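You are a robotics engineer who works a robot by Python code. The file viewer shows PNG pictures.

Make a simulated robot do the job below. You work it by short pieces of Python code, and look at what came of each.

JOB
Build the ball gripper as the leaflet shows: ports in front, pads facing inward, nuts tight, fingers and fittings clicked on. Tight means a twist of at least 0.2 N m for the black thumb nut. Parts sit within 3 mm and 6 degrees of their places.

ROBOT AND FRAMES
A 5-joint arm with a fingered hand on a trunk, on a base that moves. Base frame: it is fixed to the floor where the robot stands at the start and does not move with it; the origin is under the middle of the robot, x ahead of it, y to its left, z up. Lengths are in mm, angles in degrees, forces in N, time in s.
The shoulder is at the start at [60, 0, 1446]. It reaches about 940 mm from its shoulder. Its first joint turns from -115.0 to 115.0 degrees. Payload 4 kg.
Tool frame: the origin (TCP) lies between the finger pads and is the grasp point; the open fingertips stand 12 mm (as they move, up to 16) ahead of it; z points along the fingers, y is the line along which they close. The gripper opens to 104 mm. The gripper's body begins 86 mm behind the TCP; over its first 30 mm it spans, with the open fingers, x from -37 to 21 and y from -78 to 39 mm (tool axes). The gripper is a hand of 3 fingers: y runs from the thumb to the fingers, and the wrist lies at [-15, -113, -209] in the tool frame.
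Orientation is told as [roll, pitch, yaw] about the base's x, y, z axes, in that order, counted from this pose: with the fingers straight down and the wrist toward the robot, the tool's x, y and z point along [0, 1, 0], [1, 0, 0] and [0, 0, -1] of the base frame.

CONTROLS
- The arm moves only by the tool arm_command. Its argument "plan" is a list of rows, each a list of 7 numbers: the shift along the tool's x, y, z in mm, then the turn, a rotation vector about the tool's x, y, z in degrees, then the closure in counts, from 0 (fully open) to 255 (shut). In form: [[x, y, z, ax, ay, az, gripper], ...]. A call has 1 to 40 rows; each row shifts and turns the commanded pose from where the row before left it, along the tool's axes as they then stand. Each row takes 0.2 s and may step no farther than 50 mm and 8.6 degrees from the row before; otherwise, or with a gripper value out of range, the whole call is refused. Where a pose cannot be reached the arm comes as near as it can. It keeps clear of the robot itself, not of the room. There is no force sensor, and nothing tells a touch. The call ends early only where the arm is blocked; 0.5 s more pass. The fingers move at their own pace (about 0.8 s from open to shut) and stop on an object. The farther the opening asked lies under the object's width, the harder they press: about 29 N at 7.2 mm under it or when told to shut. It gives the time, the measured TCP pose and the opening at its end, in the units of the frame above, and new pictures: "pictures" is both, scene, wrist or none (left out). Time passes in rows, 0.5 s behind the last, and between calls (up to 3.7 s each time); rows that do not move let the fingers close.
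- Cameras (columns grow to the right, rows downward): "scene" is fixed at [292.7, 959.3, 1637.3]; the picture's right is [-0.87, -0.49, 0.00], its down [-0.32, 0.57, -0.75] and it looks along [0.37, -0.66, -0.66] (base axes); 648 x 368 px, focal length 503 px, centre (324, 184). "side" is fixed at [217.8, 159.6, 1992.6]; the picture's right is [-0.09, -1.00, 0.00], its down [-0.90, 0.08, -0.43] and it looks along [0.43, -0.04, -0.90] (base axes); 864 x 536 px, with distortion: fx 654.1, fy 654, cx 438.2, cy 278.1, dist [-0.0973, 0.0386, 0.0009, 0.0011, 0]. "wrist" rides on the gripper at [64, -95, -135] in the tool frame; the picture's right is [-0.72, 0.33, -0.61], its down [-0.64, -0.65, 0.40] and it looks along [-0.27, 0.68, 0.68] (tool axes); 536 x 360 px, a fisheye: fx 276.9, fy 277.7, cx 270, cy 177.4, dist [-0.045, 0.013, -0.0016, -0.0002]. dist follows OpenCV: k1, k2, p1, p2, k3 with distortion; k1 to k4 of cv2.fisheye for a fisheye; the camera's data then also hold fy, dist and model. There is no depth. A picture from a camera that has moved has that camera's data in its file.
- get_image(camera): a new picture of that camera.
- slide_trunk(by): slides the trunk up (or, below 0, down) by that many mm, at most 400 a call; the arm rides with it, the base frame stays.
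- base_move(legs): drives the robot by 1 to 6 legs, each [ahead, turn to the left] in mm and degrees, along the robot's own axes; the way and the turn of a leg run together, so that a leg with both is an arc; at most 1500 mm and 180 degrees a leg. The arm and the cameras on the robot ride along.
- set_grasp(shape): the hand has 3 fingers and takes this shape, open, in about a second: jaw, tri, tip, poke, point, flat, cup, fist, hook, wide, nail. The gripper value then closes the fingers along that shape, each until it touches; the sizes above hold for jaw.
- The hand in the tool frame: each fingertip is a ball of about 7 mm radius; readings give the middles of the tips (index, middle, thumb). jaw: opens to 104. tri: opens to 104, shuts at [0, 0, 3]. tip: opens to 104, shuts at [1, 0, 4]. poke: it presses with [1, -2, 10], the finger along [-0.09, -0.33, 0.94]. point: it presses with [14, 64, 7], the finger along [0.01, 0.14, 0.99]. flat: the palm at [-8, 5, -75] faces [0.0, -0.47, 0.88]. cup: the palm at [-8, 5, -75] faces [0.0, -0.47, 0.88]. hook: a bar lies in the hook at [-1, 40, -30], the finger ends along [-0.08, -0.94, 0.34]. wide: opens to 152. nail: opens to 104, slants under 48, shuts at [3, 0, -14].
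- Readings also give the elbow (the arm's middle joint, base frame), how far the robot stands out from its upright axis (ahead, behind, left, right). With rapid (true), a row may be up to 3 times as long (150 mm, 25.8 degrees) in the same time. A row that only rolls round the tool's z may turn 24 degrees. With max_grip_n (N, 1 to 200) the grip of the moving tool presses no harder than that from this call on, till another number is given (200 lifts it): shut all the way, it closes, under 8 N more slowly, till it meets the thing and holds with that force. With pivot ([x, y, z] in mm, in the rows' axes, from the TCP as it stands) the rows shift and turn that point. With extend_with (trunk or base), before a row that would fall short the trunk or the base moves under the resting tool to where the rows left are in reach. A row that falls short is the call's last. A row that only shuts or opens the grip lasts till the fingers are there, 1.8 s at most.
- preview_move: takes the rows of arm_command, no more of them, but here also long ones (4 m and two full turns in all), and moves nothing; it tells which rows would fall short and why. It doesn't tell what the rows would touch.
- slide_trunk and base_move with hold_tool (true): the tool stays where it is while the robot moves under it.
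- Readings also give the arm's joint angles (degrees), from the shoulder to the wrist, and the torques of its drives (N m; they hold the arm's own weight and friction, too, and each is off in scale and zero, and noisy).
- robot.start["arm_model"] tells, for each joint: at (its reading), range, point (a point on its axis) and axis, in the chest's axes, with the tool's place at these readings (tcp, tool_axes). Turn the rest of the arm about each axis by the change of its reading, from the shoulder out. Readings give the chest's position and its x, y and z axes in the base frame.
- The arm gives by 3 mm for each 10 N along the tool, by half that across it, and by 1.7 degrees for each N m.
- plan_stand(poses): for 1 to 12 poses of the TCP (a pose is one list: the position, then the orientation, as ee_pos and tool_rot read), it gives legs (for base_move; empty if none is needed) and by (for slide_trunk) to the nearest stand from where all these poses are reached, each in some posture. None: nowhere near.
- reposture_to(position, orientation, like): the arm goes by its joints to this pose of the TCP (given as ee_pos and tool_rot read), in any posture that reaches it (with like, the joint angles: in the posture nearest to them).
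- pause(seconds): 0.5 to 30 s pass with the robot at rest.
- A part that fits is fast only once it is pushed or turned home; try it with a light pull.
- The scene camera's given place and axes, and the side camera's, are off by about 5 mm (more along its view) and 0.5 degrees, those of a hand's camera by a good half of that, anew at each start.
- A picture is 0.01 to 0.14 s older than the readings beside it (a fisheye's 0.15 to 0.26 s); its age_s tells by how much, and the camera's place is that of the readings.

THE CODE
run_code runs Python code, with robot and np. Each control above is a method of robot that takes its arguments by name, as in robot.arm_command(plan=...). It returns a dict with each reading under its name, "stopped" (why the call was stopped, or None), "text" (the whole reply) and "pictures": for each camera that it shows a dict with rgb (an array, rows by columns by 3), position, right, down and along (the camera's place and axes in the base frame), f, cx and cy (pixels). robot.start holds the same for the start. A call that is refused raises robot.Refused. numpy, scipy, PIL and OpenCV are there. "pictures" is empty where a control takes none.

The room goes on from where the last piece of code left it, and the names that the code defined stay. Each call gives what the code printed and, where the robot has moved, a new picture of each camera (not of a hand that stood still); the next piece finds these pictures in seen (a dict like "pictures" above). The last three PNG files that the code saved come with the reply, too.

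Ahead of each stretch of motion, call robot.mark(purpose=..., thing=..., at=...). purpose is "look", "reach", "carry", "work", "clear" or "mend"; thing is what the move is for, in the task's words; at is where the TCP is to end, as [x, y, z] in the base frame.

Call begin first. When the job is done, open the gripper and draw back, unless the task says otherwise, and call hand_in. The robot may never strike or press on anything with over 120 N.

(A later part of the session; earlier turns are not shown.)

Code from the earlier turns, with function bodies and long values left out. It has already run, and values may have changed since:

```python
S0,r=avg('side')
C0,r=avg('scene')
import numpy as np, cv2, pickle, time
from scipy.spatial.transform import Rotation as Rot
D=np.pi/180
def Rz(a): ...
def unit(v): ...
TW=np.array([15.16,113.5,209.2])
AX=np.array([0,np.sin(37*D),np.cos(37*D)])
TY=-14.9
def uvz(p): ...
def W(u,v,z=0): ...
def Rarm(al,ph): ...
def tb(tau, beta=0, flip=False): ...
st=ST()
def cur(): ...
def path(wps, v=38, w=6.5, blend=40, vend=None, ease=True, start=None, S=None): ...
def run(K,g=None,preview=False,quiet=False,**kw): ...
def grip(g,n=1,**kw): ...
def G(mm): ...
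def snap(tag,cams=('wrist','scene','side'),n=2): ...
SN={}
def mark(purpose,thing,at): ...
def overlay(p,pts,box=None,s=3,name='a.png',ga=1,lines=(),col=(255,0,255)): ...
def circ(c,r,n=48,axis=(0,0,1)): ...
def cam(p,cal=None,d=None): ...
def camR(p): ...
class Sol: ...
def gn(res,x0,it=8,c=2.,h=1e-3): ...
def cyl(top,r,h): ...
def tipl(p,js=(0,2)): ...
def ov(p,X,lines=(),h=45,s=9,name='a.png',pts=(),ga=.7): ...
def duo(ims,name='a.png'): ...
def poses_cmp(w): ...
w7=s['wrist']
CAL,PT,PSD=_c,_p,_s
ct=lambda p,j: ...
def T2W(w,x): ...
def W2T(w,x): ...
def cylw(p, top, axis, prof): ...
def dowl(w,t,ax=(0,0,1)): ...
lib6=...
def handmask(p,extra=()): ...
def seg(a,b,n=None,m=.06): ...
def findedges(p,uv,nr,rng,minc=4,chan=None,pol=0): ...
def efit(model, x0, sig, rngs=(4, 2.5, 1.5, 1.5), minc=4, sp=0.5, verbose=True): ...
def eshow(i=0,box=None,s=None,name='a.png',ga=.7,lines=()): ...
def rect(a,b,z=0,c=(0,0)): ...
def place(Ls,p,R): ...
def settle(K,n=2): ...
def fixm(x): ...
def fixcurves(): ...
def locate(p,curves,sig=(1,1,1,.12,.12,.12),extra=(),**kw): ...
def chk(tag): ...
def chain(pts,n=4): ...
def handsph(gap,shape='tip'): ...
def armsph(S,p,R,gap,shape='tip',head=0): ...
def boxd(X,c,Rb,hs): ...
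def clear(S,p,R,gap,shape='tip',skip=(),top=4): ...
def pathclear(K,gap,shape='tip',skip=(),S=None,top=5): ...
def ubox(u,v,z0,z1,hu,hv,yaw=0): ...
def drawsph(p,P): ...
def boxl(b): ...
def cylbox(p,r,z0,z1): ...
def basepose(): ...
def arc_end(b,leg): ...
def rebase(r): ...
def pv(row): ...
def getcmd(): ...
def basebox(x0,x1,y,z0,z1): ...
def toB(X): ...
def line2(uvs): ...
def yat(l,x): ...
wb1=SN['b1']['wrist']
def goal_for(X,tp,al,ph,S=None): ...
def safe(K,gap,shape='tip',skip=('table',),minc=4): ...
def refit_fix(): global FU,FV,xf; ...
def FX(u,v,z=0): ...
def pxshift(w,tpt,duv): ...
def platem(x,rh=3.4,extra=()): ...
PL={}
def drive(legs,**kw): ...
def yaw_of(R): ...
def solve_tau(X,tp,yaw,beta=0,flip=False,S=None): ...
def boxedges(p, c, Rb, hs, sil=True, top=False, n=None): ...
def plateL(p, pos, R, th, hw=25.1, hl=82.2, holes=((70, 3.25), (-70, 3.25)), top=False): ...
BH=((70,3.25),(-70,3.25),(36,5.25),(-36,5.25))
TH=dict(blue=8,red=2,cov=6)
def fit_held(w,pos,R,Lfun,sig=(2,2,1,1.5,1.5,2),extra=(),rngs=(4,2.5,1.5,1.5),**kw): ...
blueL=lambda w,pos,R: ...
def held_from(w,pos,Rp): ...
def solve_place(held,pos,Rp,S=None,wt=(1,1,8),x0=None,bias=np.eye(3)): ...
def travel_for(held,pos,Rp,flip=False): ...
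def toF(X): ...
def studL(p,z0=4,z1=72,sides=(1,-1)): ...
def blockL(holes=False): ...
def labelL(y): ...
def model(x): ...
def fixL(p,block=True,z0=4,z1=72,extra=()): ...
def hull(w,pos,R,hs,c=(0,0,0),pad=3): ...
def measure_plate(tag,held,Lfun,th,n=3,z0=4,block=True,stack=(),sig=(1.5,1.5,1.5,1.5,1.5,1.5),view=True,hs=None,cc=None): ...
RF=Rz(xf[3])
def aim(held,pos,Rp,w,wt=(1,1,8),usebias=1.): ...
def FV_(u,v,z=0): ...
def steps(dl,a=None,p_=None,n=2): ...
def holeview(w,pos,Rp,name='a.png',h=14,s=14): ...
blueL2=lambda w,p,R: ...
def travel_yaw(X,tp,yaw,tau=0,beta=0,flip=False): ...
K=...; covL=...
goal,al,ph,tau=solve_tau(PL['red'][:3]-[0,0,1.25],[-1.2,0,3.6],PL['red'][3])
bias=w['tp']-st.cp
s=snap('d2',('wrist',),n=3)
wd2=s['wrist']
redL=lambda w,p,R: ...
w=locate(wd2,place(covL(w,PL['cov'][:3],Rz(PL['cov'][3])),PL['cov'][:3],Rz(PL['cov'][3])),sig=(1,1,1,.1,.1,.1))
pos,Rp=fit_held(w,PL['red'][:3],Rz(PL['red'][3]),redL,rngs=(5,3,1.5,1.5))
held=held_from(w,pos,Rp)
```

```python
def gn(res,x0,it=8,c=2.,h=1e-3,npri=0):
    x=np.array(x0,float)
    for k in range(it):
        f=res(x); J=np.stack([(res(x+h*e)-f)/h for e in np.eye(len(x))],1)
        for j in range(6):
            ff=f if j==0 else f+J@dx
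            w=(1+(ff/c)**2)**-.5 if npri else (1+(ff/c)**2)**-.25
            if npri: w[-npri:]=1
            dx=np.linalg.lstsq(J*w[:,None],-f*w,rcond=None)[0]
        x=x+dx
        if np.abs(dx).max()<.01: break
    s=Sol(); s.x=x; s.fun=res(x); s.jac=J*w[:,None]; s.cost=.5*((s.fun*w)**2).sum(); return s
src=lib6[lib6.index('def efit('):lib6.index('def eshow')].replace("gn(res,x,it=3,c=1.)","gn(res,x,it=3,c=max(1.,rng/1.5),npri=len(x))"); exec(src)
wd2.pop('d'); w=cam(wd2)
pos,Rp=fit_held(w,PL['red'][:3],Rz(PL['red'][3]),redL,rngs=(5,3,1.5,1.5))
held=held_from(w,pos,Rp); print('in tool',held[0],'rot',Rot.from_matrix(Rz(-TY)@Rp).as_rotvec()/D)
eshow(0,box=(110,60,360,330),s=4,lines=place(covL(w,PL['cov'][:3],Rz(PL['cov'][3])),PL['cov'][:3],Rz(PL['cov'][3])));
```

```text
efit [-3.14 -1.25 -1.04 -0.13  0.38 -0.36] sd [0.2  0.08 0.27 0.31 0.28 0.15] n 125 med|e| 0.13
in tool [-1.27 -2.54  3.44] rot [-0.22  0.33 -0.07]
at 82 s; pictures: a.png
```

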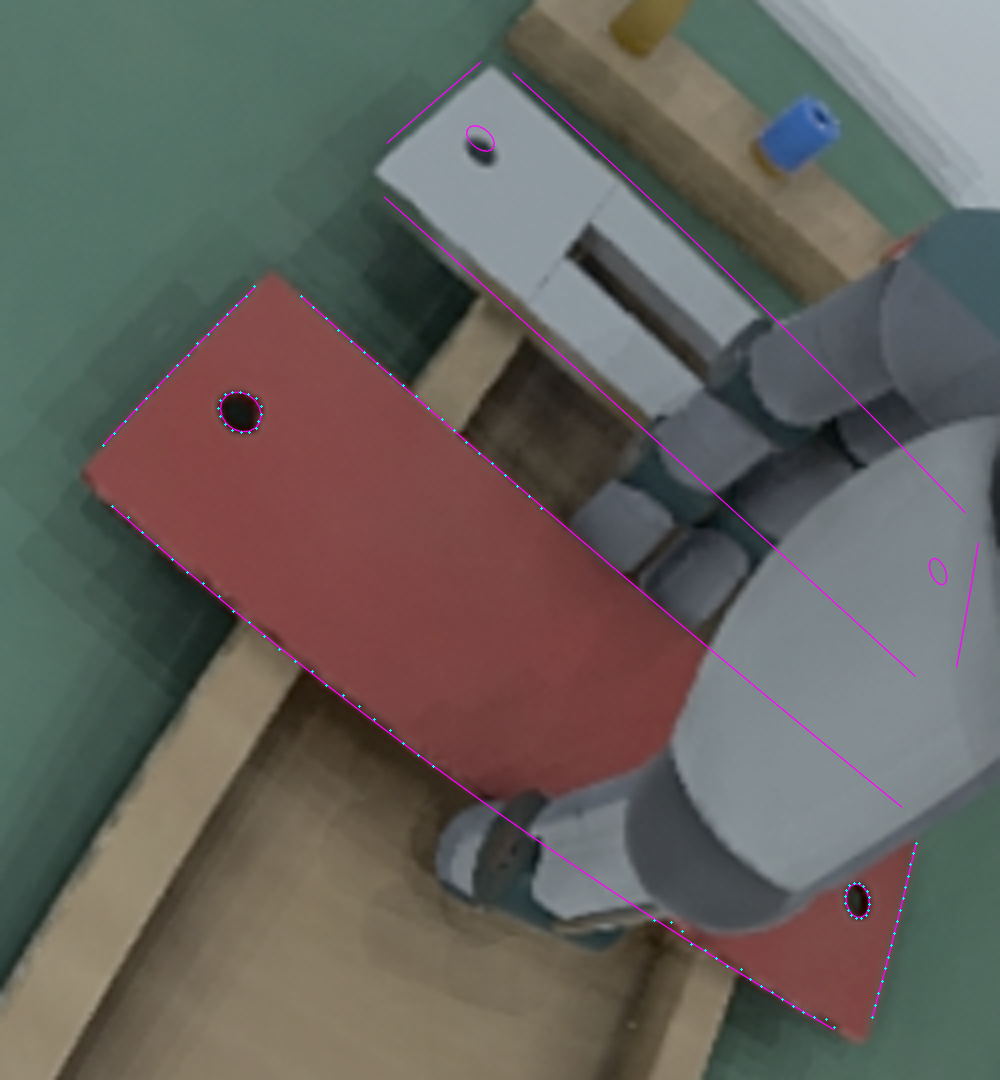

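```python
def carry_to_fixture(held,zc,gap=50,Lfun=None,tag=None,lift=75):
    tr=travel_for(held,FX(0,0,zc),RF)
    S2=st.S+tr*np.array([np.cos(st.head*D),np.sin(st.head*D),0])
    gl,al2,ph2,e=solve_place(held,FX(0,0,zc),RF,S2); pre=gl-(S2-st.S); k=cur()
    K=settle(path([(st.cp+[0,0,lift],k[3],k[4]),(pre,al2,ph2)],blend=50,v=32),1)
    if not safe(K,gap,'jaw'): return None
    run(K)
    s=snap(tag,('wrist',),n=2); w=cam(s['wrist'])
    pos,Rp=fit_held(w,T2W(w,held[0]),w['tR']@held[1],Lfun,rngs=(4,2.5,1.5,1.5)); h2=held_from(w,pos,Rp)
    dn_=np.linalg.norm(h2[0]-held[0]); da=Rot.from_matrix(h2[1]@held[1].T).magnitude()/D
    print('shift in hand',dn_,da,'n',efit.dat[0][2].sum())
    if dn_>3 or da>3 or efit.dat[0][2].sum()<70: eshow(0); return None
    tr=travel_for(h2,FX(0,0,zc),RF); print('travel',tr)
    drive([[tr*1.012,0]]); print(solve_place(h2,FX(0,0,zc),RF))
    return h2
mark('carry','red plate',FX(0,0,14))
h2=carry_to_fixture(held,125,Lfun=redL,tag='d3')
STK=[l+[0,0,8] for l in rect(25,82)]
if h2 is not None:
    w,held,pos,Rp=measure_plate('d4',h2,redL,2.5,block=False,z0=12,stack=[STK[0],STK[2]])
```

```text
clear [(114.9, 'pist', 'cam', 0), (131.5, 'sl1', 'thumb', 0), (135.1, 'sl2', 'thumb', 0), (146.4, 'nut1', 'middle', 0)] reach 624 n 12 OK (array([ 88.,  71.,  65., -51.,   1.]), array([ 89.,  97., 123., -19.,   1.]))
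t 85.0 stop=None p [715.6 515.8 960.9] uvz [558.91 682.46 960.9 ] err(uvz) [-1.88 -0.72 -1.45] erot [ 0.08 -0.07 -0.11] gap 41.7
   al,ph,psi,off [ 37.3    0.87 -14.16   0.09] S [ 161.89  661.25 1446.9 ] head 74.3 q [ 88.5  70.7 123.2 -51.2   0.8] tq [ -0.61 -14.49  -0.6   -0.64   0.1 ] tips [[7.3, 27.4, 3.4], [-11.3, 27.5, 3.6], [0.5, -31.5, 3.3]]
efit [ 0.59 -0.26  0.44 -0.22 -0.07 -0.51] sd [0.21 0.08 0.28 0.33 0.29 0.16] n 123 med|e| 0.13
shift in hand 0.7782702562211407 0.5644240853544475 n 123
travel -466.34391521376364
t 88.1 stop=None p [595.4  75.3 960.3] uvz [556.02 225.86 960.3 ] err(uvz) [ 0.26  0.06 -1.23] erot [0.01 0.09 0.07] gap 41.2
   al,ph,psi,off [ 37.1    0.87 -13.09  -0.03] S [ 158.81  197.72 1446.74] head 75.2 q [ 88.4  70.6 123.2 -51.    0.8] tq [ -0.8  -15.4   -0.28  -0.67   0.1 ] tips [[7.3, 27.4, 3.4], [-11.3, 27.5, 3.6], [0.5, -31.5, 3.3]]
base [158.62 137.72  90.1 ] cmd off [ 37.2    0.94 -13.06  -0.1 ]
(array([592.66,  72.5 , 961.91]), np.float64(37.11203620424562), np.float64(0.7561612387410762), array([-0.26, -0.01, -0.  ]))
efit [ 0.35 -0.33 -0.24 -0.29  0.09 -0.15] sd [0.21 0.08 0.29 0.33 0.29 0.16] n 123 med|e| 0.12
efit [ 0.54  1.84  1.49 -0.   -0.05 -0.05] sd [0.22 0.19 0.33 0.09 0.09 0.07] n 159 med|e| 0.09
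held [-1.6  -1.48  3.25] d [-0.24  0.42  0.24] [ 0.02 -0.3   0.15]
plate in fixture [  2.4    5.09 124.64] rot [-0.51 -0.03  0.19] holes(bottom) L [ 2.17  5.06 26.52] R [ 2.64  5.07 27.77] true-cmd [0.31 1.97 0.26]
at 88 s; pictures: scene, wrist, side, a.png
```

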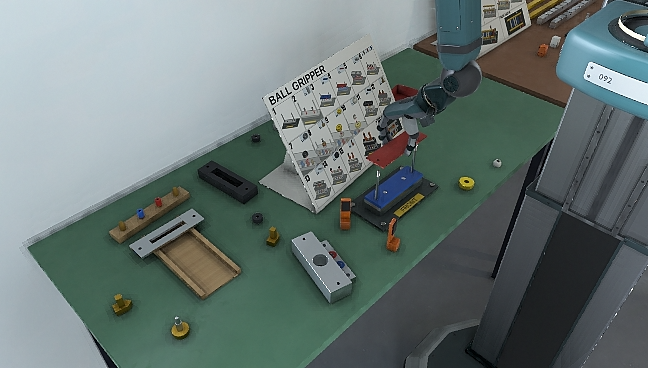

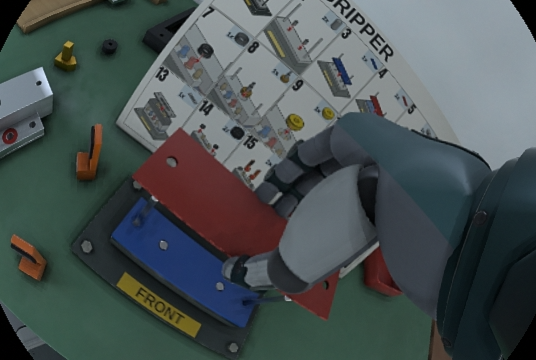

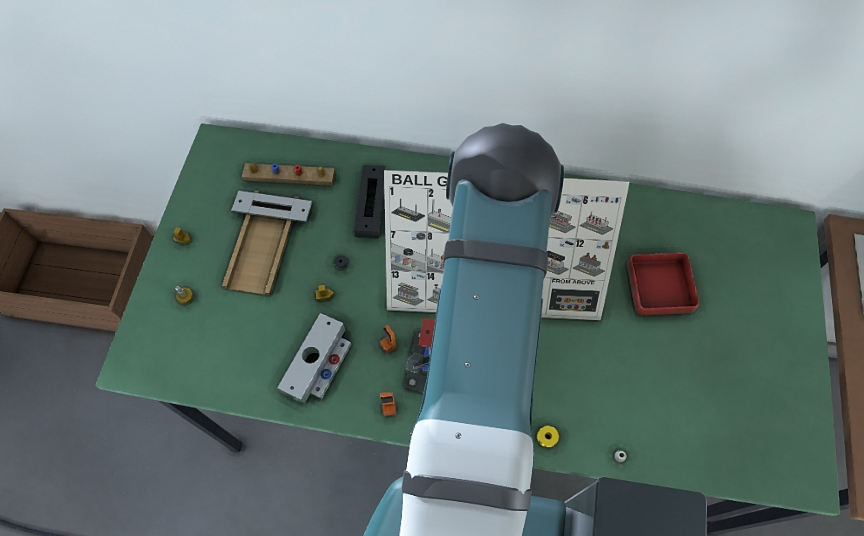

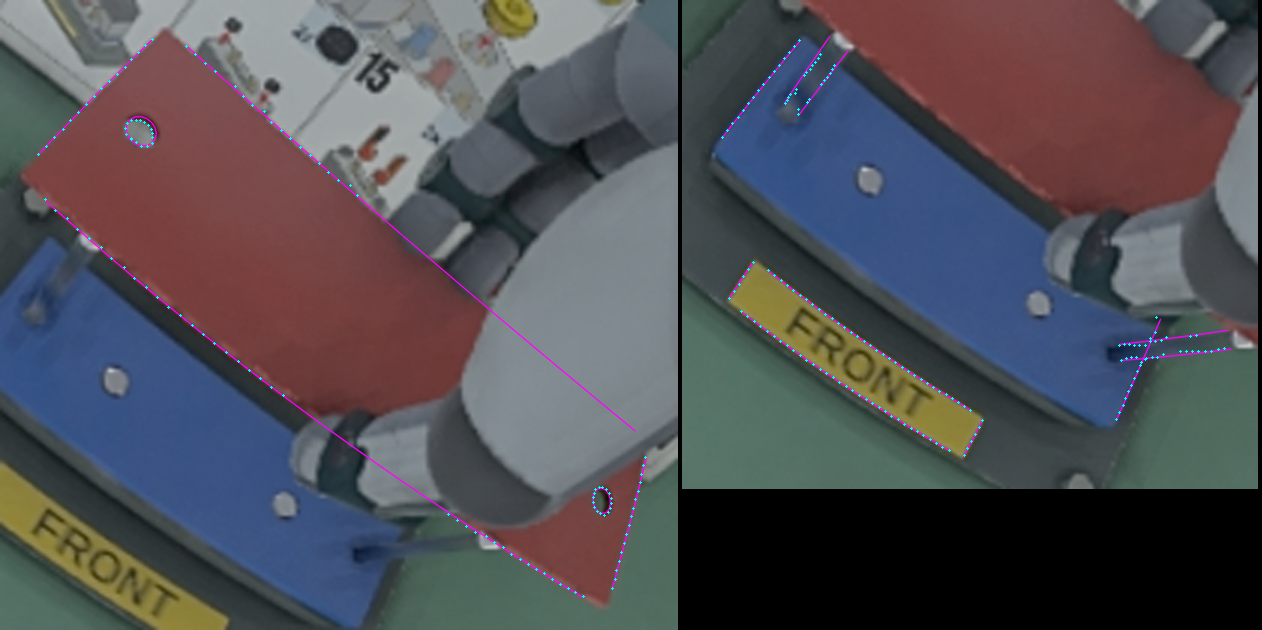

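```python
def nearhalf(w,pos,R,v,r,n=12):
    o=(w['position']-pos)@R-[0,v,0]; a=np.arctan2(o[1],o[0]); t=a+np.linspace(-1.25,1.25,n)
    return np.c_[r*np.cos(t),v+r*np.sin(t),np.zeros(n)]
redL=lambda w,p,R:plateL(w,p,R,2.5,hw=25,hl=82,holes=())+[nearhalf(w,p,R,v,3.35) for v in (70,-70)]
STK=[rect(25,82,8)[0],rect(25,82,8)[2],rect(25,82,0)[3]]
w,held,pos,Rp=measure_plate('d4',held,redL,2.5,block=False,z0=12,stack=STK,view=False)
gl,al,ph=aim(held,FX(-.2,.3,95+2.5+3.5),RF,w)
run(settle(path([(gl,al,ph)],v=9)))
w,held,pos,Rp=measure_plate('d5',held,redL,2.5,block=False,z0=12,stack=STK,view=False)
holeview(w,pos,Rp)
```

```text
efit [-0.05 -0.02  0.05  0.12  0.07  0.03] sd [0.22 0.08 0.29 0.34 0.3  0.16] n 113 med|e| 0.11
efit [ 0.95  1.61  2.12  0.1   0.06 -0.12] sd [0.21 0.19 0.32 0.09 0.08 0.06] n 211 med|e| 0.23
held [-1.63 -1.52  3.2 ] d [-0.03 -0.04 -0.05] [ 0.1   0.1  -0.02]
plate in fixture [  2.82   4.95 125.32] rot [-0.34  0.2   0.14] holes(bottom) L [ 2.64  4.93 27.41] R [ 2.97  4.94 28.24] true-cmd [0.77 1.86 0.9 ]
aim: move [ -3.02  -4.65 -24.32] al,ph 37.40409084164281 0.6590908715312417 rest rot [-0.43 -0.01 -0.  ]
t 89.6 stop=None p [591.9  73.5 935.9] uvz [553.1  223.23 935.9 ] err(uvz) [ 0.36  2.07 -1.31] erot [-0.    0.2  -0.12] gap 41.2
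   al,ph,psi,off [ 37.2   0.8 -13.7  -0.1] S [ 158.29  199.75 1447.  ] head 75.2 q [ 89.   75.1 120.1 -52.4   0.8] tq [ -0.37 -15.5   -0.27  -0.58   0.05] tips [[7.3, 27.4, 3.4], [-11.3, 27.5, 3.6], [0.5, -31.5, 3.3]]
efit [ 0.07  0.1  -0.09 -0.15 -0.02 -0.07] sd [0.22 0.08 0.29 0.34 0.3  0.16] n 114 med|e| 0.12
efit [-0.45 -0.19  1.14  0.13  0.14 -0.1 ] sd [0.2  0.2  0.31 0.09 0.09 0.06] n 170 med|e| 0.25
held [-1.51 -1.48  3.29] d [0.12 0.04 0.09] [-0.05 -0.14  0.07]
plate in fixture [-0.97  0.34 99.85] rot [-0.57  0.13 -0.51] holes(bottom) L [-0.35  0.31  1.65] R [-1.6   0.32  3.05] true-cmd [-0.02  1.77 -0.17]
at 90 s; pictures: scene, wrist, side, a.png
```

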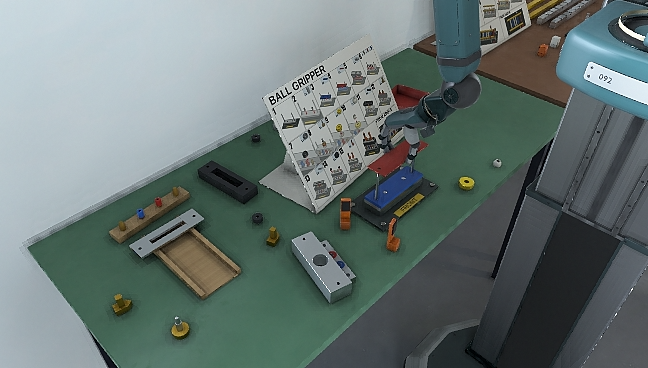

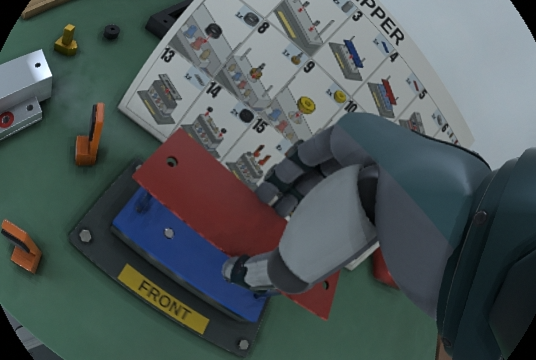

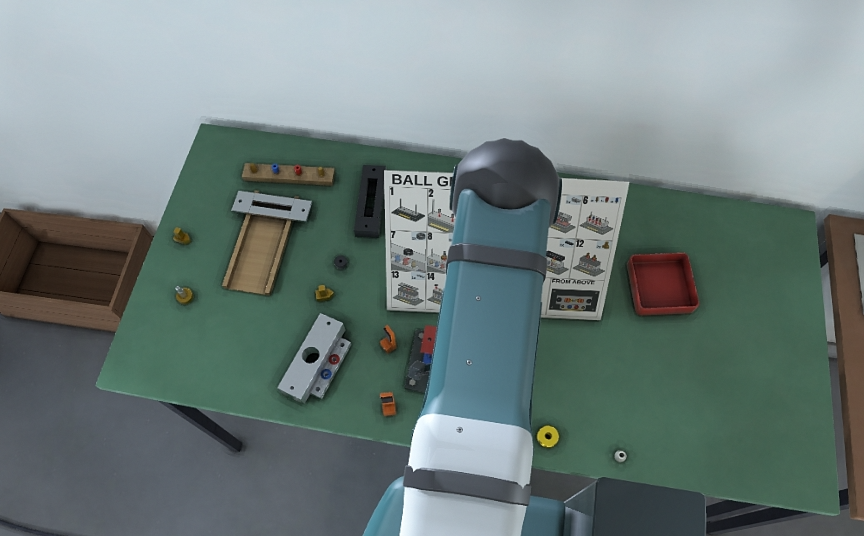

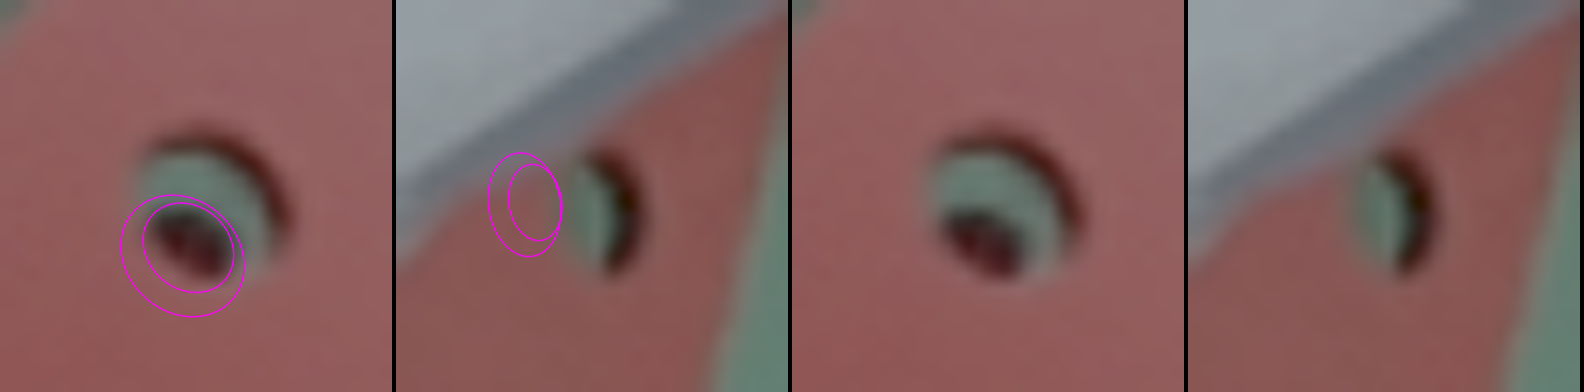

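```python
gl,al,ph=aim(held,FX(-.1,.3,99.5),RF@Rz(.1),w)
K=np.array([np.r_[gl+[0,0,z],al,ph] for z in (0,0,-1.3,-2.8,-4.5,-6.5)])
run(settle(K))
redL2=lambda w,p,R:plateL(w,p,R,2.5,hw=25,hl=82,holes=())
w,held,pos,Rp=measure_plate('d6',held,redL2,2.5,block=False,z0=12,stack=STK[:2],view=False)
holeview(w,pos,Rp)
```

```text
aim: move [ 0.85  0.   -0.36] al,ph 37.528530555142424 -0.06600973778399738 rest rot [-1.01 -0.01 -0.01]
t 91.3 stop=None p [592.6  71.8 931.6] uvz [554.21 221.76 931.6 ] err(uvz) [0.63 0.6  1.25] erot [ 0.04  0.13 -0.06] gap 40.7
   al,ph,psi,off [ 37.4    0.1  -13.87  -0.08] S [ 158.29  199.75 1447.  ] head 75.2 q [ 89.1  76.3 119.1 -52.9   0. ] tq [ -0.29 -14.92   0.01  -0.59   0.02] tips [[7.3, 27.4, 3.4], [-11.3, 27.5, 3.6], [0.5, -31.5, 3.3]]
efit [-0.04 -0.07 -0.01  0.14  0.21 -0.02] sd [0.28 0.1  0.36 0.43 0.34 0.18] n 90 med|e| 0.12
efit [-0.45 -0.06 -1.03  0.   -0.02 -0.03] sd [0.2  0.2  0.3  0.1  0.09 0.07] n 115 med|e| 0.07
held [-1.59 -1.51  3.3 ] d [-0.08 -0.03  0.01] [0.23 0.09 0.03]
plate in fixture [ 0.12 -1.11 93.38] rot [-0.97 -0.02 -0.06] holes(bottom) L [ 0.2  -1.16 -5.3 ] R [ 0.04 -1.14 -2.94] true-cmd [0.21 0.43 0.22]
at 91 s; pictures: scene, wrist, side, a.png
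```

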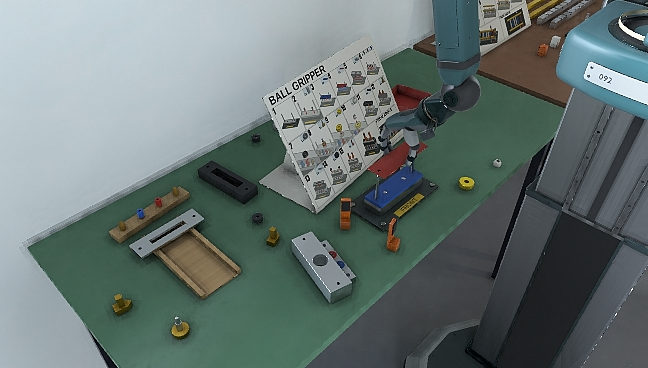

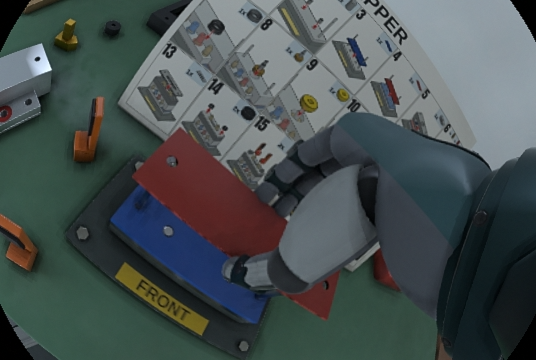

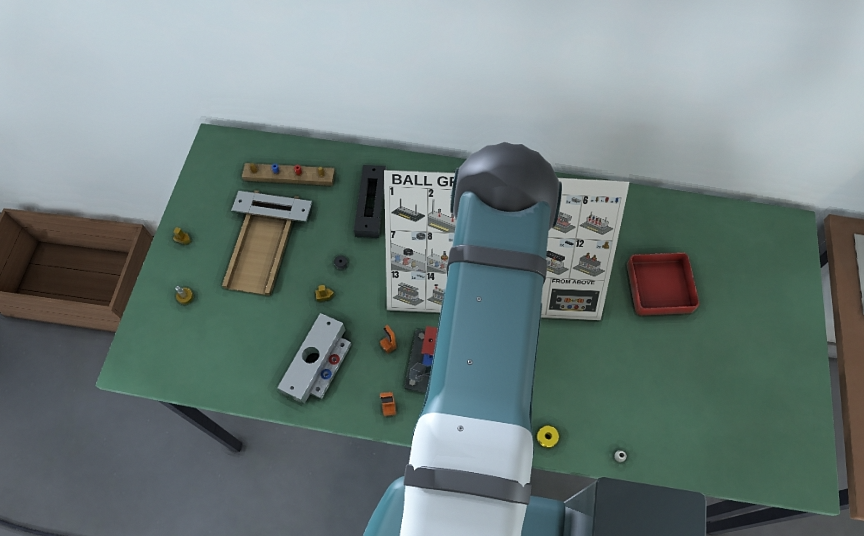

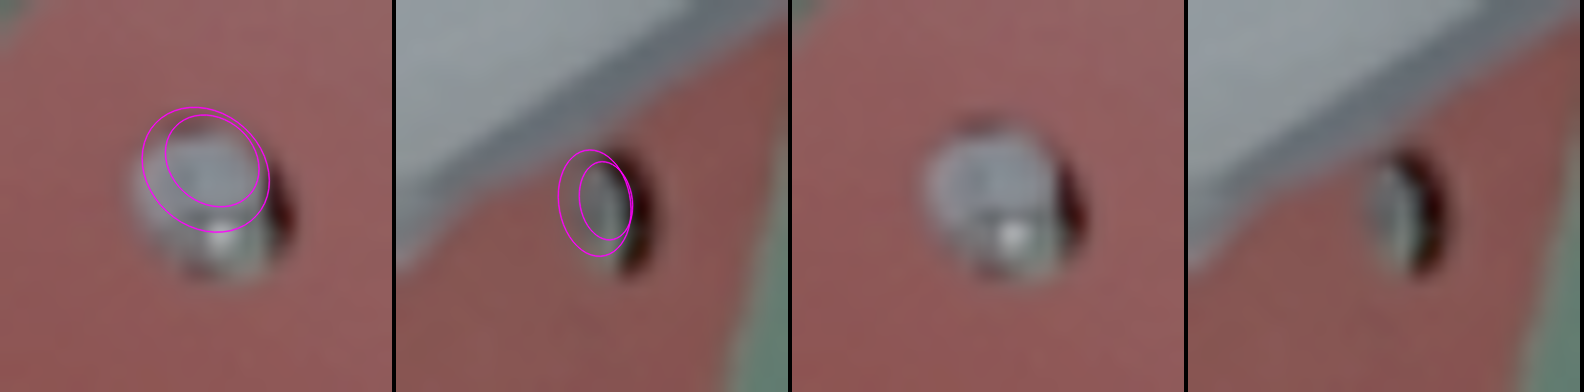

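```python
run(steps([(0,1.2,-1.5),(0,1.2,-4),(0,1.2,-8)]))
h0=held
w,held,pos,Rp=measure_plate('d7',held,redL2,2.5,block=False,z0=12,stack=STK[:2],view=False)
holeview(w,pos,Rp)
da=Rot.from_matrix(held[1]@h0[1].T).magnitude()/D
if da<1.3 and toF(pos)[2]<87:
    dz=toF(pos)[2]-13.0; k=cur()
    run(settle(path([(st.cp+FV_(0,0,-dz),k[3],k[4])],v=14)))
    w,held,pos,Rp=measure_plate('d8',held,redL2,2.5,block=False,z0=20,view=False)
    overlay(w,[],(100,80,380,350),4,'b.png',.7)
```

```text
t 92.4 stop=None p [592.8  72.3 923. ] uvz [554.28 222.3  923.  ] err(uvz) [ 0.69 -0.06  0.65] erot [ 0.14  0.13 -0.24] gap 40.4
   al,ph,psi,off [ 37.4    0.2  -13.82  -0.03] S [ 158.    199.67 1447.  ] head 75.2 q [ 89.   77.6 117.8 -52.9   0.2] tq [ -0.45 -16.1   -0.08  -0.77  -0.06] tips [[7.3, 27.4, 3.4], [-11.3, 27.5, 3.6], [-1.2, -32.3, 2.5]]
efit [-0.54 -0.21  0.91  3.56 -0.9  -0.25] sd [0.54 0.09 0.73 0.64 0.62 0.27] n 79 med|e| 0.15
efit [-0.21 -0.14 -0.48  0.02 -0.02 -0.06] sd [0.2  0.18 0.29 0.1  0.1  0.07] n 104 med|e| 0.06
held [-1.91 -1.97  2.38] d [-0.33 -0.46 -0.92] [-0.01  3.67  0.28]
plate in fixture [-0.04 -0.93 86.24] rot [ 2.83  0.02 -0.35] holes(bottom) L [ 0.39 -0.89 -7.81] R [ -0.46  -0.72 -14.71] true-cmd [ 0.52 -0.26  0.17]
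at 92 s; pictures: scene, wrist, side, a.png
```

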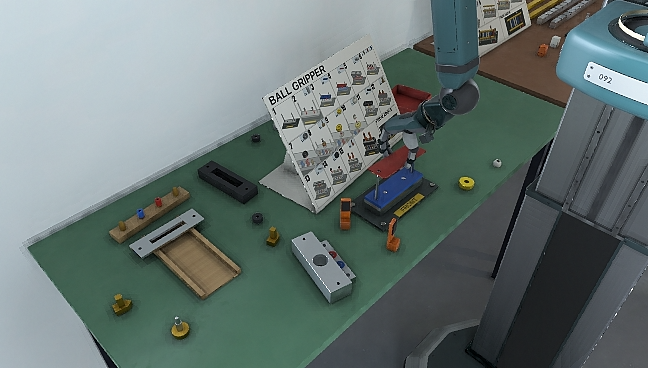

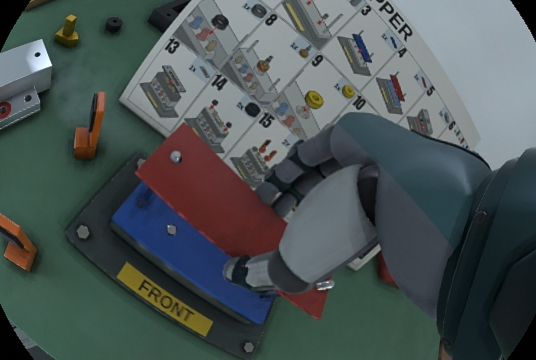

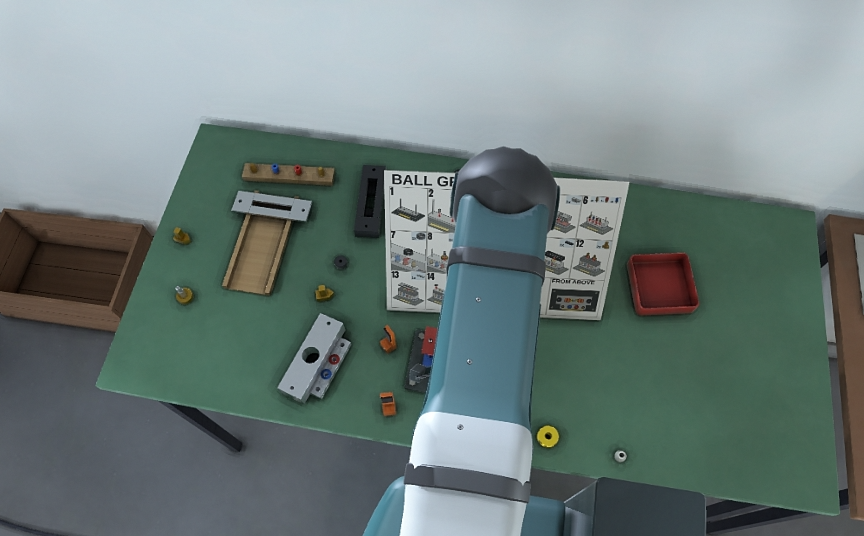

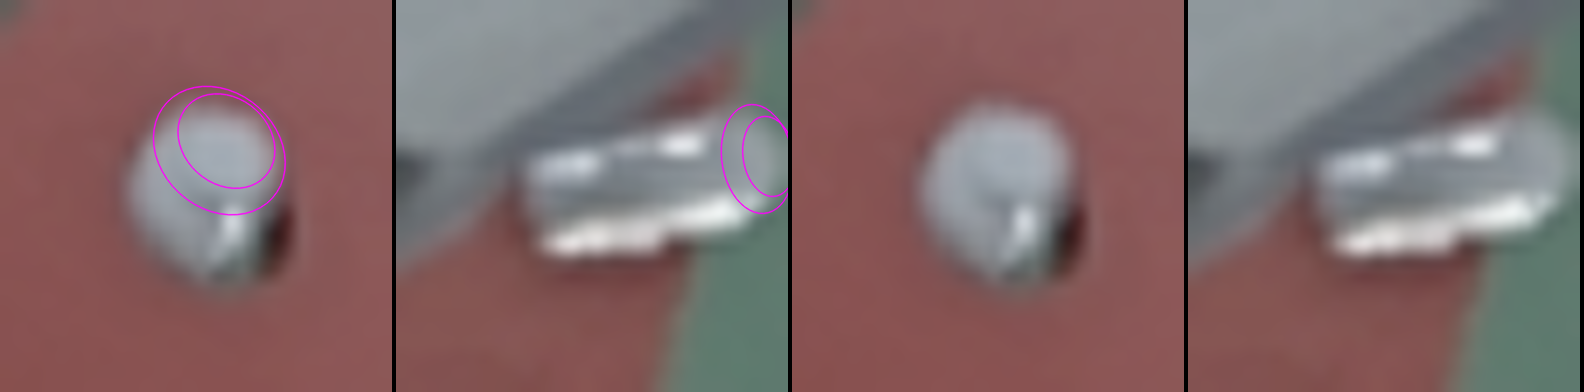

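```python
run(steps([(0,1.9,0),(0,1.9,-2),(0,1.9,-7),(0,1.9,-14)]))
h0=held
w,held,pos,Rp=measure_plate('d9',held,redL2,2.5,block=False,z0=12,z1=50,stack=STK[:2],view=False,sig=(1,1,1.5,4,2,1))
overlay(w,[],(100,80,380,350),4,'a.png',.7,place(redL2(w,pos,Rp),pos,Rp));
```

```text
t 94.0 stop=None p [590.2  73.8 906.1] uvz [551.38 223.08 906.1 ] err(uvz) [-2.2  -1.18 -2.25] erot [ 0.12  0.53 -0.21] gap 27.4
   al,ph,psi,off [ 37.     0.15 -13.59   0.01] S [ 157.71  198.77 1446.5 ] head 75.2 q [ 88.8  80.2 115.6 -52.7   0.1] tq [ -0.41 -20.91  -4.93  -2.73   0.12] tips [[6.1, 13.2, 2.2], [-10.9, 12.5, 0.7], [-0.7, -23.6, 2.1]]
Traceback (most recent call last):
  File "code71", line 4, in <module>
    w,held,pos,Rp=measure_plate('d9',held,redL2,2.5,block=False,z0=12,z1=50,stack=STK[:2],view=False,sig=(1,1,1.5,4,2,1))
                  ~~~~~~~~~~~~~^^^^^^^^^^^^^^^^^^^^^^^^^^^^^^^^^^^^^^^^^^^^^^^^^^^^^^^^^^^^^^^^^^^^^^^^^^^^^^^^^^^^^^^^^^
TypeError: measure_plate() got an unexpected keyword argument 'z1'. Did you mean 'z0'?
at 94 s; pictures: scene, wrist, side
```

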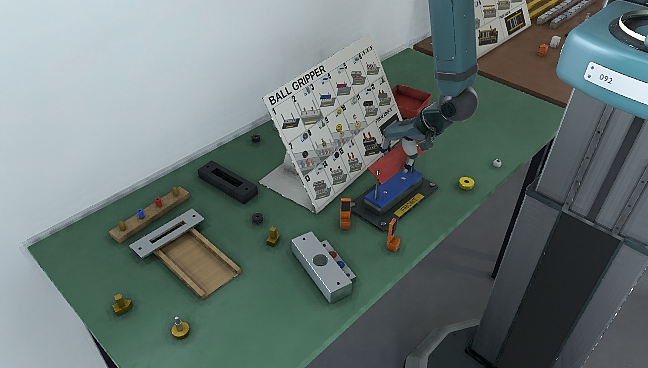

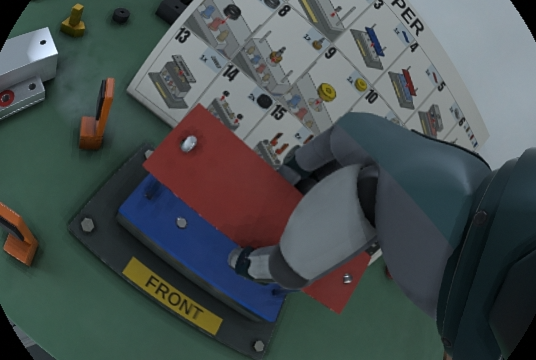

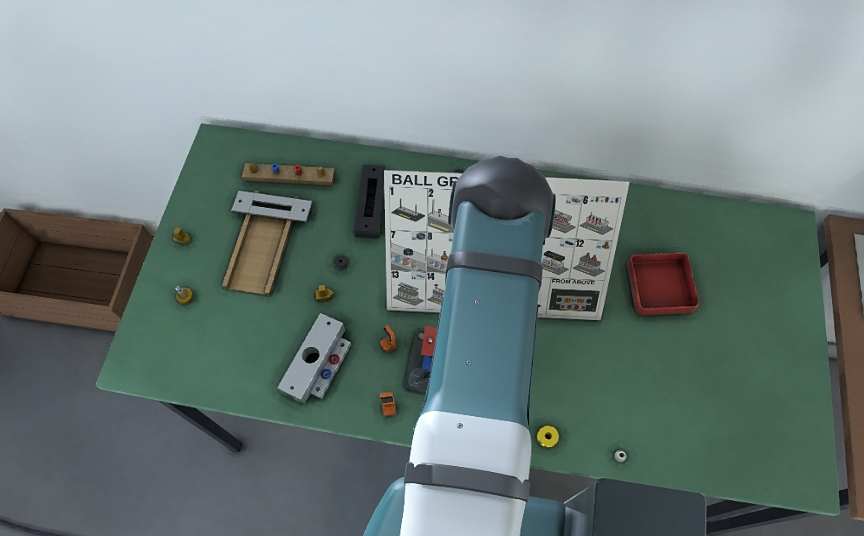

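```python
s=snap('d9',n=3); p=s['wrist']; w=cam(p)
w=locate(p,fixL(w,False,12,40,STK[:2]),sig=(1.5,1.5,1.5,.15,.15,.15),extra=[np.array([(140,165),(198,100),(380,250),(345,318)])])
pos,Rp=fit_held(w,FX(0,0,90),RF,redL2,sig=(2,2,6,4,15,2),rngs=(12,8,5,3,1.5,1.5))
print(toF(pos),Rot.from_matrix(RF.T@Rp).as_rotvec()/D,'tool',toF(w['tp']))
c=cam(s['scene'])
duo([eshow(0,name=None,s=4),ov(c,FX(0,0,85),[],h=40,s=9,name=None)])
```

```text
efit [-0.23  0.68  1.35  0.01 -0.01 -0.02] sd [0.24 0.2  0.3  0.14 0.14 0.09] n 116 med|e| 0.08
efit [  0.02   0.41  -1.29  -7.89 -21.75   0.29] sd [0.17 0.1  0.23 0.38 0.56 0.11] n 84 med|e| 0.10
[-0.08  0.4  88.71] [ -2.04 -23.04   0.29] tool [-1.24  2.59 73.56]
at 94 s; pictures: a.png
```

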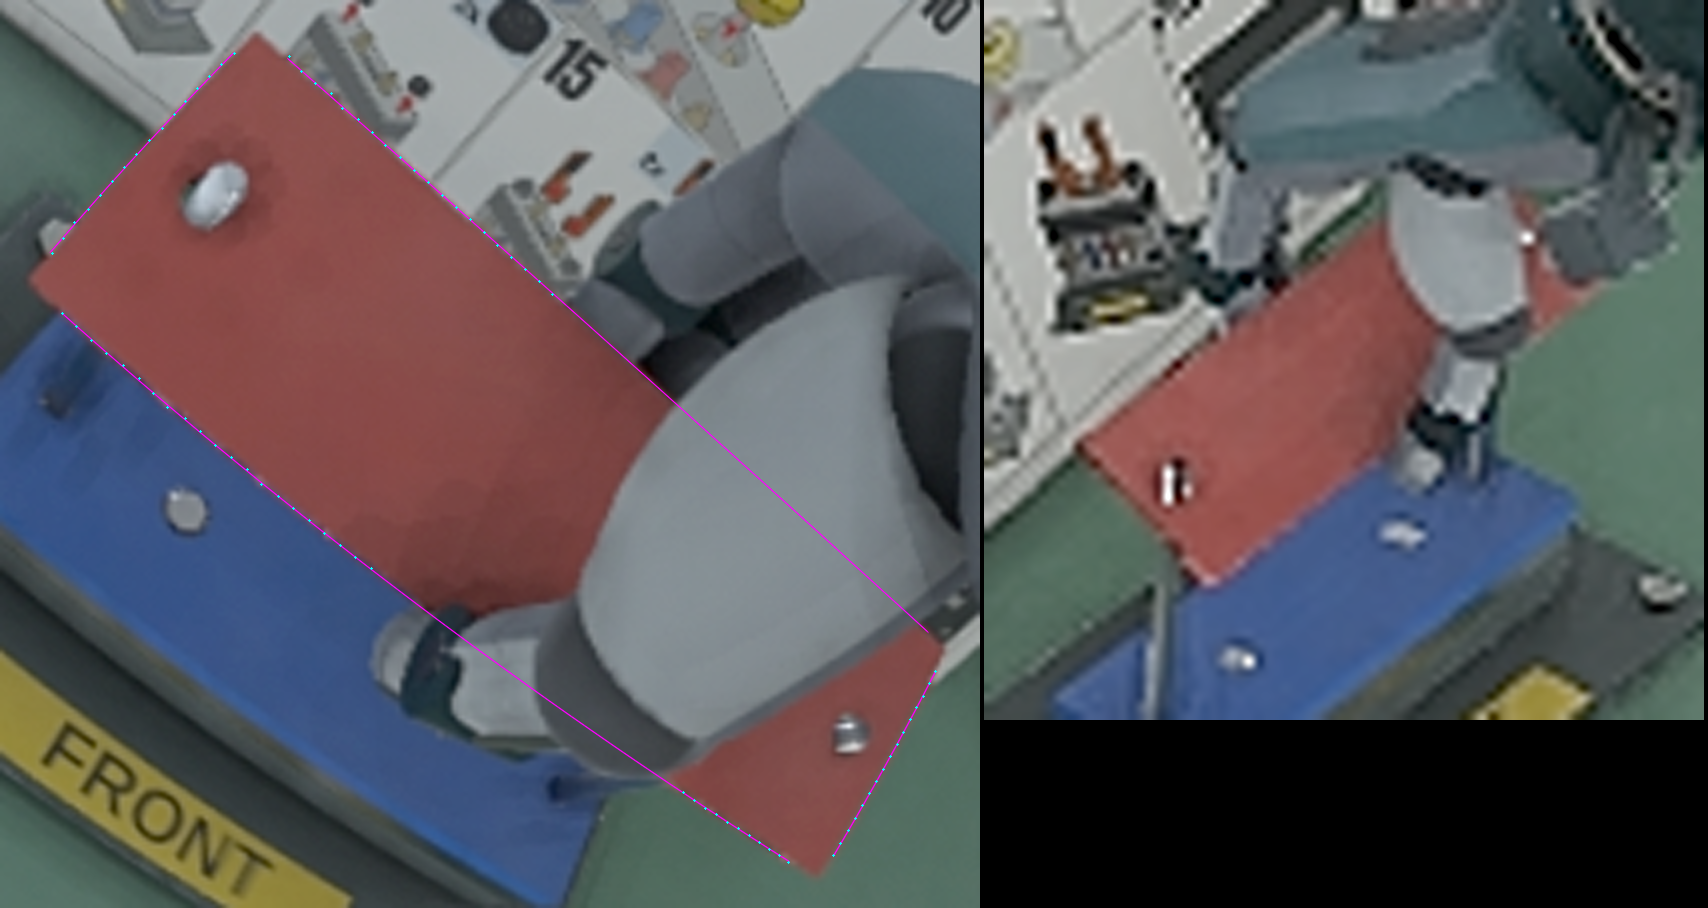

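```python
mark('mend','red plate',st.cp)
run(steps([(0,0,-1)],n=4),g=[G(40),G(55),G(68),G(68),G(68)])
s=snap('d10',n=3); p=s['wrist']; w=cam(p)
duo([overlay(w,[],(80,80,380,350),3,None,.7),ov(cam(s['scene']),FX(0,0,50),[],h=50,s=8,name=None)])
```

```text
t 96.2 stop=None p [594.2  75.5 907.7] uvz [554.81 225.75 907.7 ] err(uvz) [1.22 1.49 0.35] erot [ 0.04  0.03 -0.01] gap 64.9
   al,ph,psi,off [ 37.5    0.18 -13.34  -0.02] S [ 159.21  199.79 1446.9 ] head 75.2 q [ 88.6  80.  115.5 -53.    0.2] tq [ -0.64 -15.04  -0.08  -0.63   0.02] tips [[5.7, 41.2, 3.1], [-10.9, 40.9, 3.6], [-0.2, -42.2, 3.1]]
at 96 s; pictures: scene, wrist, side, a.png
```

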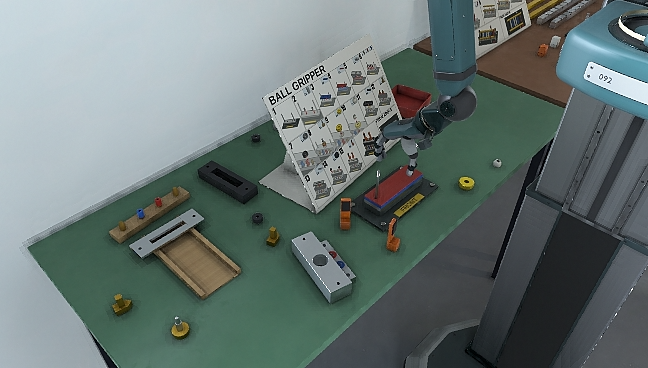

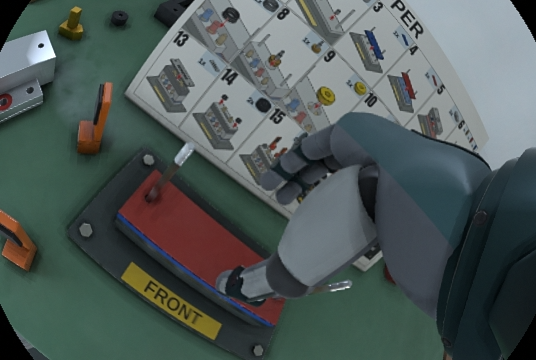

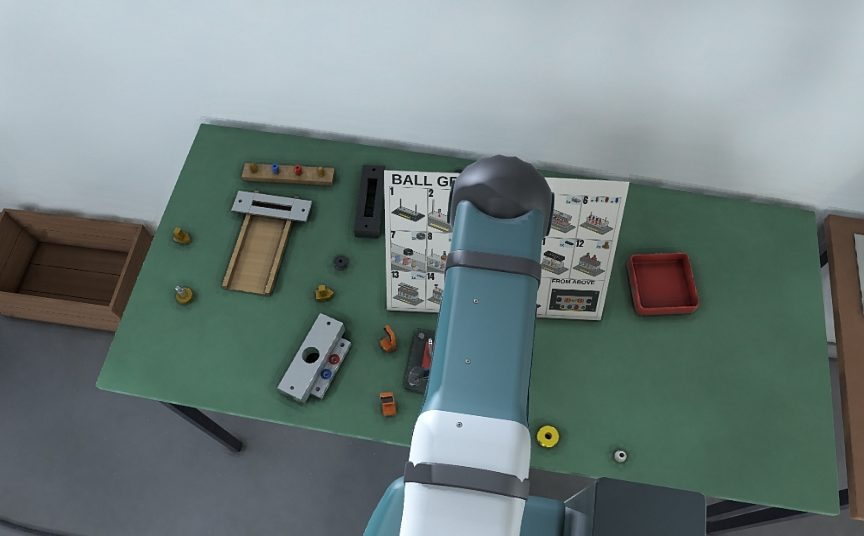

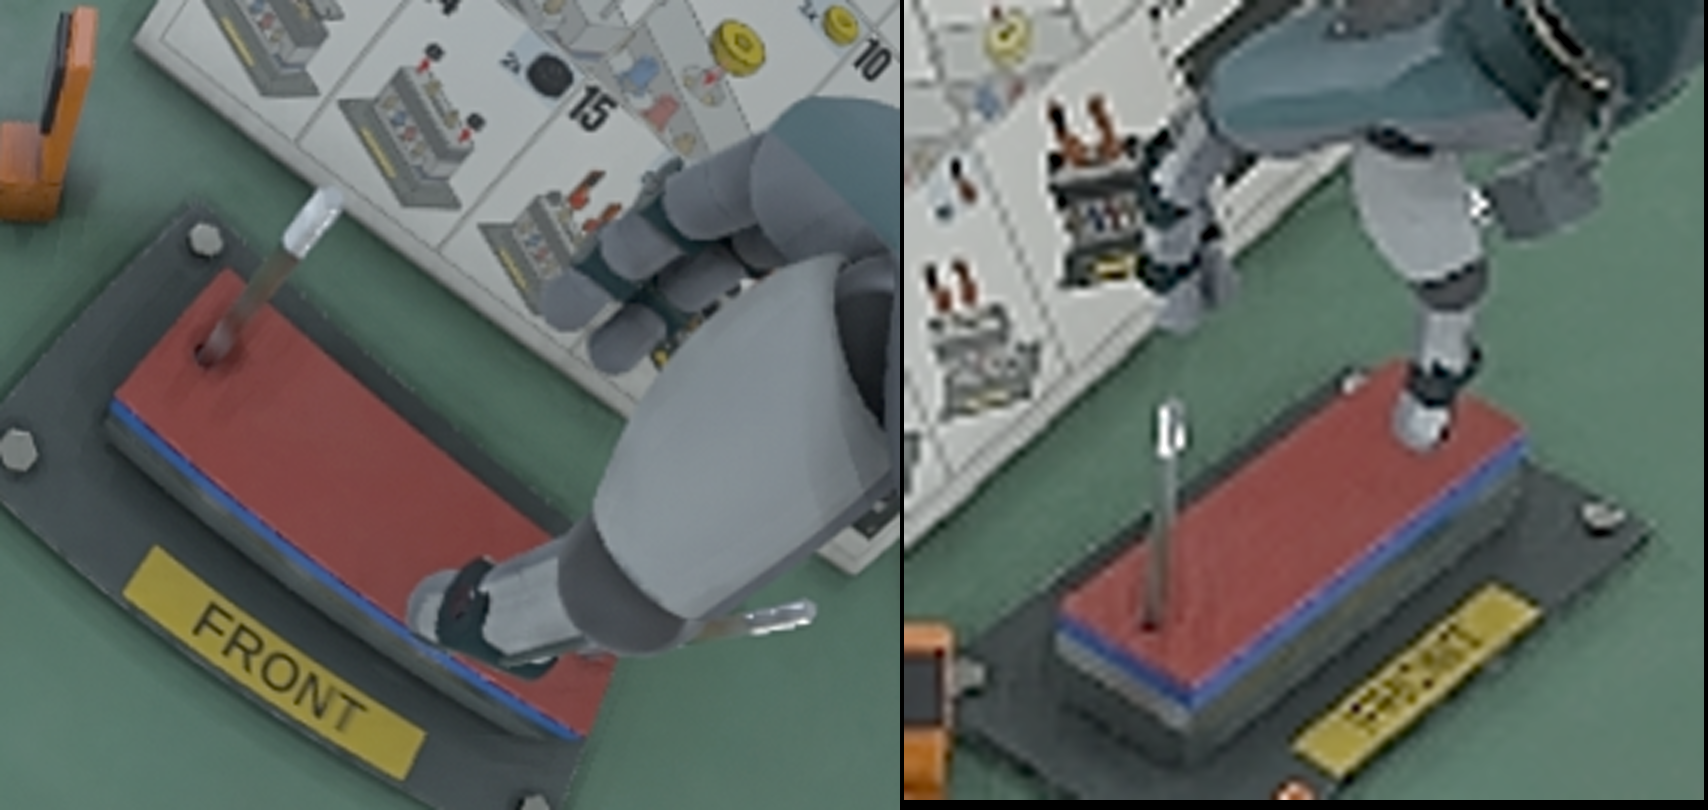

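```python
p=SN['d10']['wrist']; w=locate(p,fixL(cam(p),False,15,72),sig=(1.5,1.5,1.5,.1,.1,.1))
pos,Rp=fit_held(w,FX(0,0,10.5),RF,lambda w,p,R:rect(25,82),sig=(.5,.5,2,1,1,.5),rngs=(2.5,1.5,1.5)); print('red top',toF(pos),Rot.from_matrix(RF.T@Rp).as_rotvec()/D)
bpos=(PT['bodyF']+PT['bodyN'])/2; byaw=np.degrees(np.arctan2(*(PT['bodyN']-PT['bodyF'])[[1,0]]))-90; print(bpos,byaw)
def bodyL(p,pos,R,y=None,ports=True,holes=True):
    y=BD if y is None else y   # height, ledge depth below top, ledge front, ledge half length, port u, outer port v, bore r, inner port v
    o=(np.array(p['position'])-pos)@R
    L=rect(25,82)+[circ([0,0,0],y[6],40)]
    if holes: L+=[circ([0,v,0],3.4,16) for v in (70,-70)]
    if ports and o[0]<-25:
        L+=[circ([-y[4],v,-y[1]],3.5,16) for v in (y[5],-y[5])]+[circ([-y[4],v,-y[1]],9,28) for v in (y[7],-y[7])]
        L+=[seg([-y[2],-y[3],-y[1]],[-y[2],y[3],-y[1]])]+[seg([-y[2],v,-y[1]],[-28,v,-y[1]],5) for v in (y[3],-y[3])]
    return L
BD=np.array([35,21,48,58,37,48,15,16.])
wb1.pop('d',None)
vs=[(wb1,handmask(wb1)),(w7,handmask(w7)),(SN['b3']['wrist'],None),(S0,None),(C0,None)]
vs=[vs[0],vs[1],vs[3],vs[4]]
w=locate(wb1,fixL(cam(wb1),True),sig=(1,1,1,.1,.1,.1))
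cs=[cam(p) for p,_ in vs]
x=efit(lambda x:[(c_,place(bodyL(c_,bpos,Rz(byaw),x[4:]),x[:3],Rz(x[3])),m_) for c_,(_,m_) in zip(cs,vs)],np.r_[bpos,byaw,BD],[1,1,1,1]+[1]*8,rngs=(3,2,1.5,1.5))
duo([eshow(0,name=None,s=5),eshow(1,name=None,s=5)])
```

```text
efit [-0.37 -0.02  0.92 -0.01 -0.01 -0.02] sd [0.14 0.09 0.43 0.08 0.08 0.07] n 135 med|e| 0.07
efit [-0.62  0.82  1.03 -0.33 -1.79  0.24] sd [0.21 0.11 0.42 0.48 0.33 0.17] n 103 med|e| 0.06
red top [-0.81  0.63 11.53] [ 0.14 -1.81  0.24]
[631.73 362.59 834.99] 60.25647900215367
efit [-0.29 -0.73 -0.75 -0.   -0.01  0.03] sd [0.18 0.3  0.53 0.09 0.08 0.06] n 225 med|e| 0.08
Traceback (most recent call last):
  File "code74", line 20, in <module>
    x=efit(lambda x:[(c_,place(bodyL(c_,bpos,Rz(byaw),x[4:]),x[:3],Rz(x[3])),m_) for c_,(_,m_) in zip(cs,vs)],np.r_[bpos,byaw,BD],[1,1,1,1]+[1]*8,rngs=(3,2,1.5,1.5))
  File "code66", line 5, in gn
    f=res(x); J=np.stack([(res(x+h*e)-f)/h for e in np.eye(len(x))],1)
ValueError: operands could not be broadcast together with shapes (356,2) (355,2)
at 96 s; pictures: none, as the robot has not moved
```

```python
def bodyL(p,pos,R,y=None,ports=True,holes=True):
    y=BD if y is None else y
    o=(np.array(p['position'])-pos)@R
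    L=rect(25,82)+[circ([0,0,0],y[6],40)]
    if holes: L+=[circ([0,v,0],3.4,16) for v in (70,-70)]
    if ports and o[0]<-25:
        L+=[circ([-y[4],v,-y[1]],3.5,16) for v in (y[5],-y[5])]+[circ([-y[4],v,-y[1]],y[8],28) for v in (y[7],-y[7])]
        L+=[seg([-y[2],-y[3],-y[1]],[-y[2],y[3],-y[1]],36)]+[seg([-y[2],v,-y[1]],[-28,v,-y[1]],5) for v in (y[3],-y[3])]
    return L
BD=np.array([35,21,48,58,37,48,15,16.,9])
x=efit(lambda x:[(c_,place(bodyL(c_,bpos,Rz(byaw),x[4:]),x[:3],Rz(x[3])),m_) for c_,(_,m_) in zip(cs,vs)],np.r_[bpos,byaw,BD],[1,1,1,1]+[1]*9,rngs=(3,2,1.5,1.5))
duo([eshow(0,name=None,s=5),eshow(1,name=None,s=5,lines=place([l-[0,0,35] for l in rect(25,82)],x[:3],Rz(x[3])))])
```

```text
efit [631.17 362.19 835.36  60.1   35.    20.1   51.1   59.83  38.23  47.76  16.14  15.94  10.21] sd [0.05 0.05 0.07 0.04 1.   0.13 0.11 0.14 0.1  0.13 0.07 0.08 0.06] n 1233 med|e| 0.22
at 96 s; pictures: a.png
```

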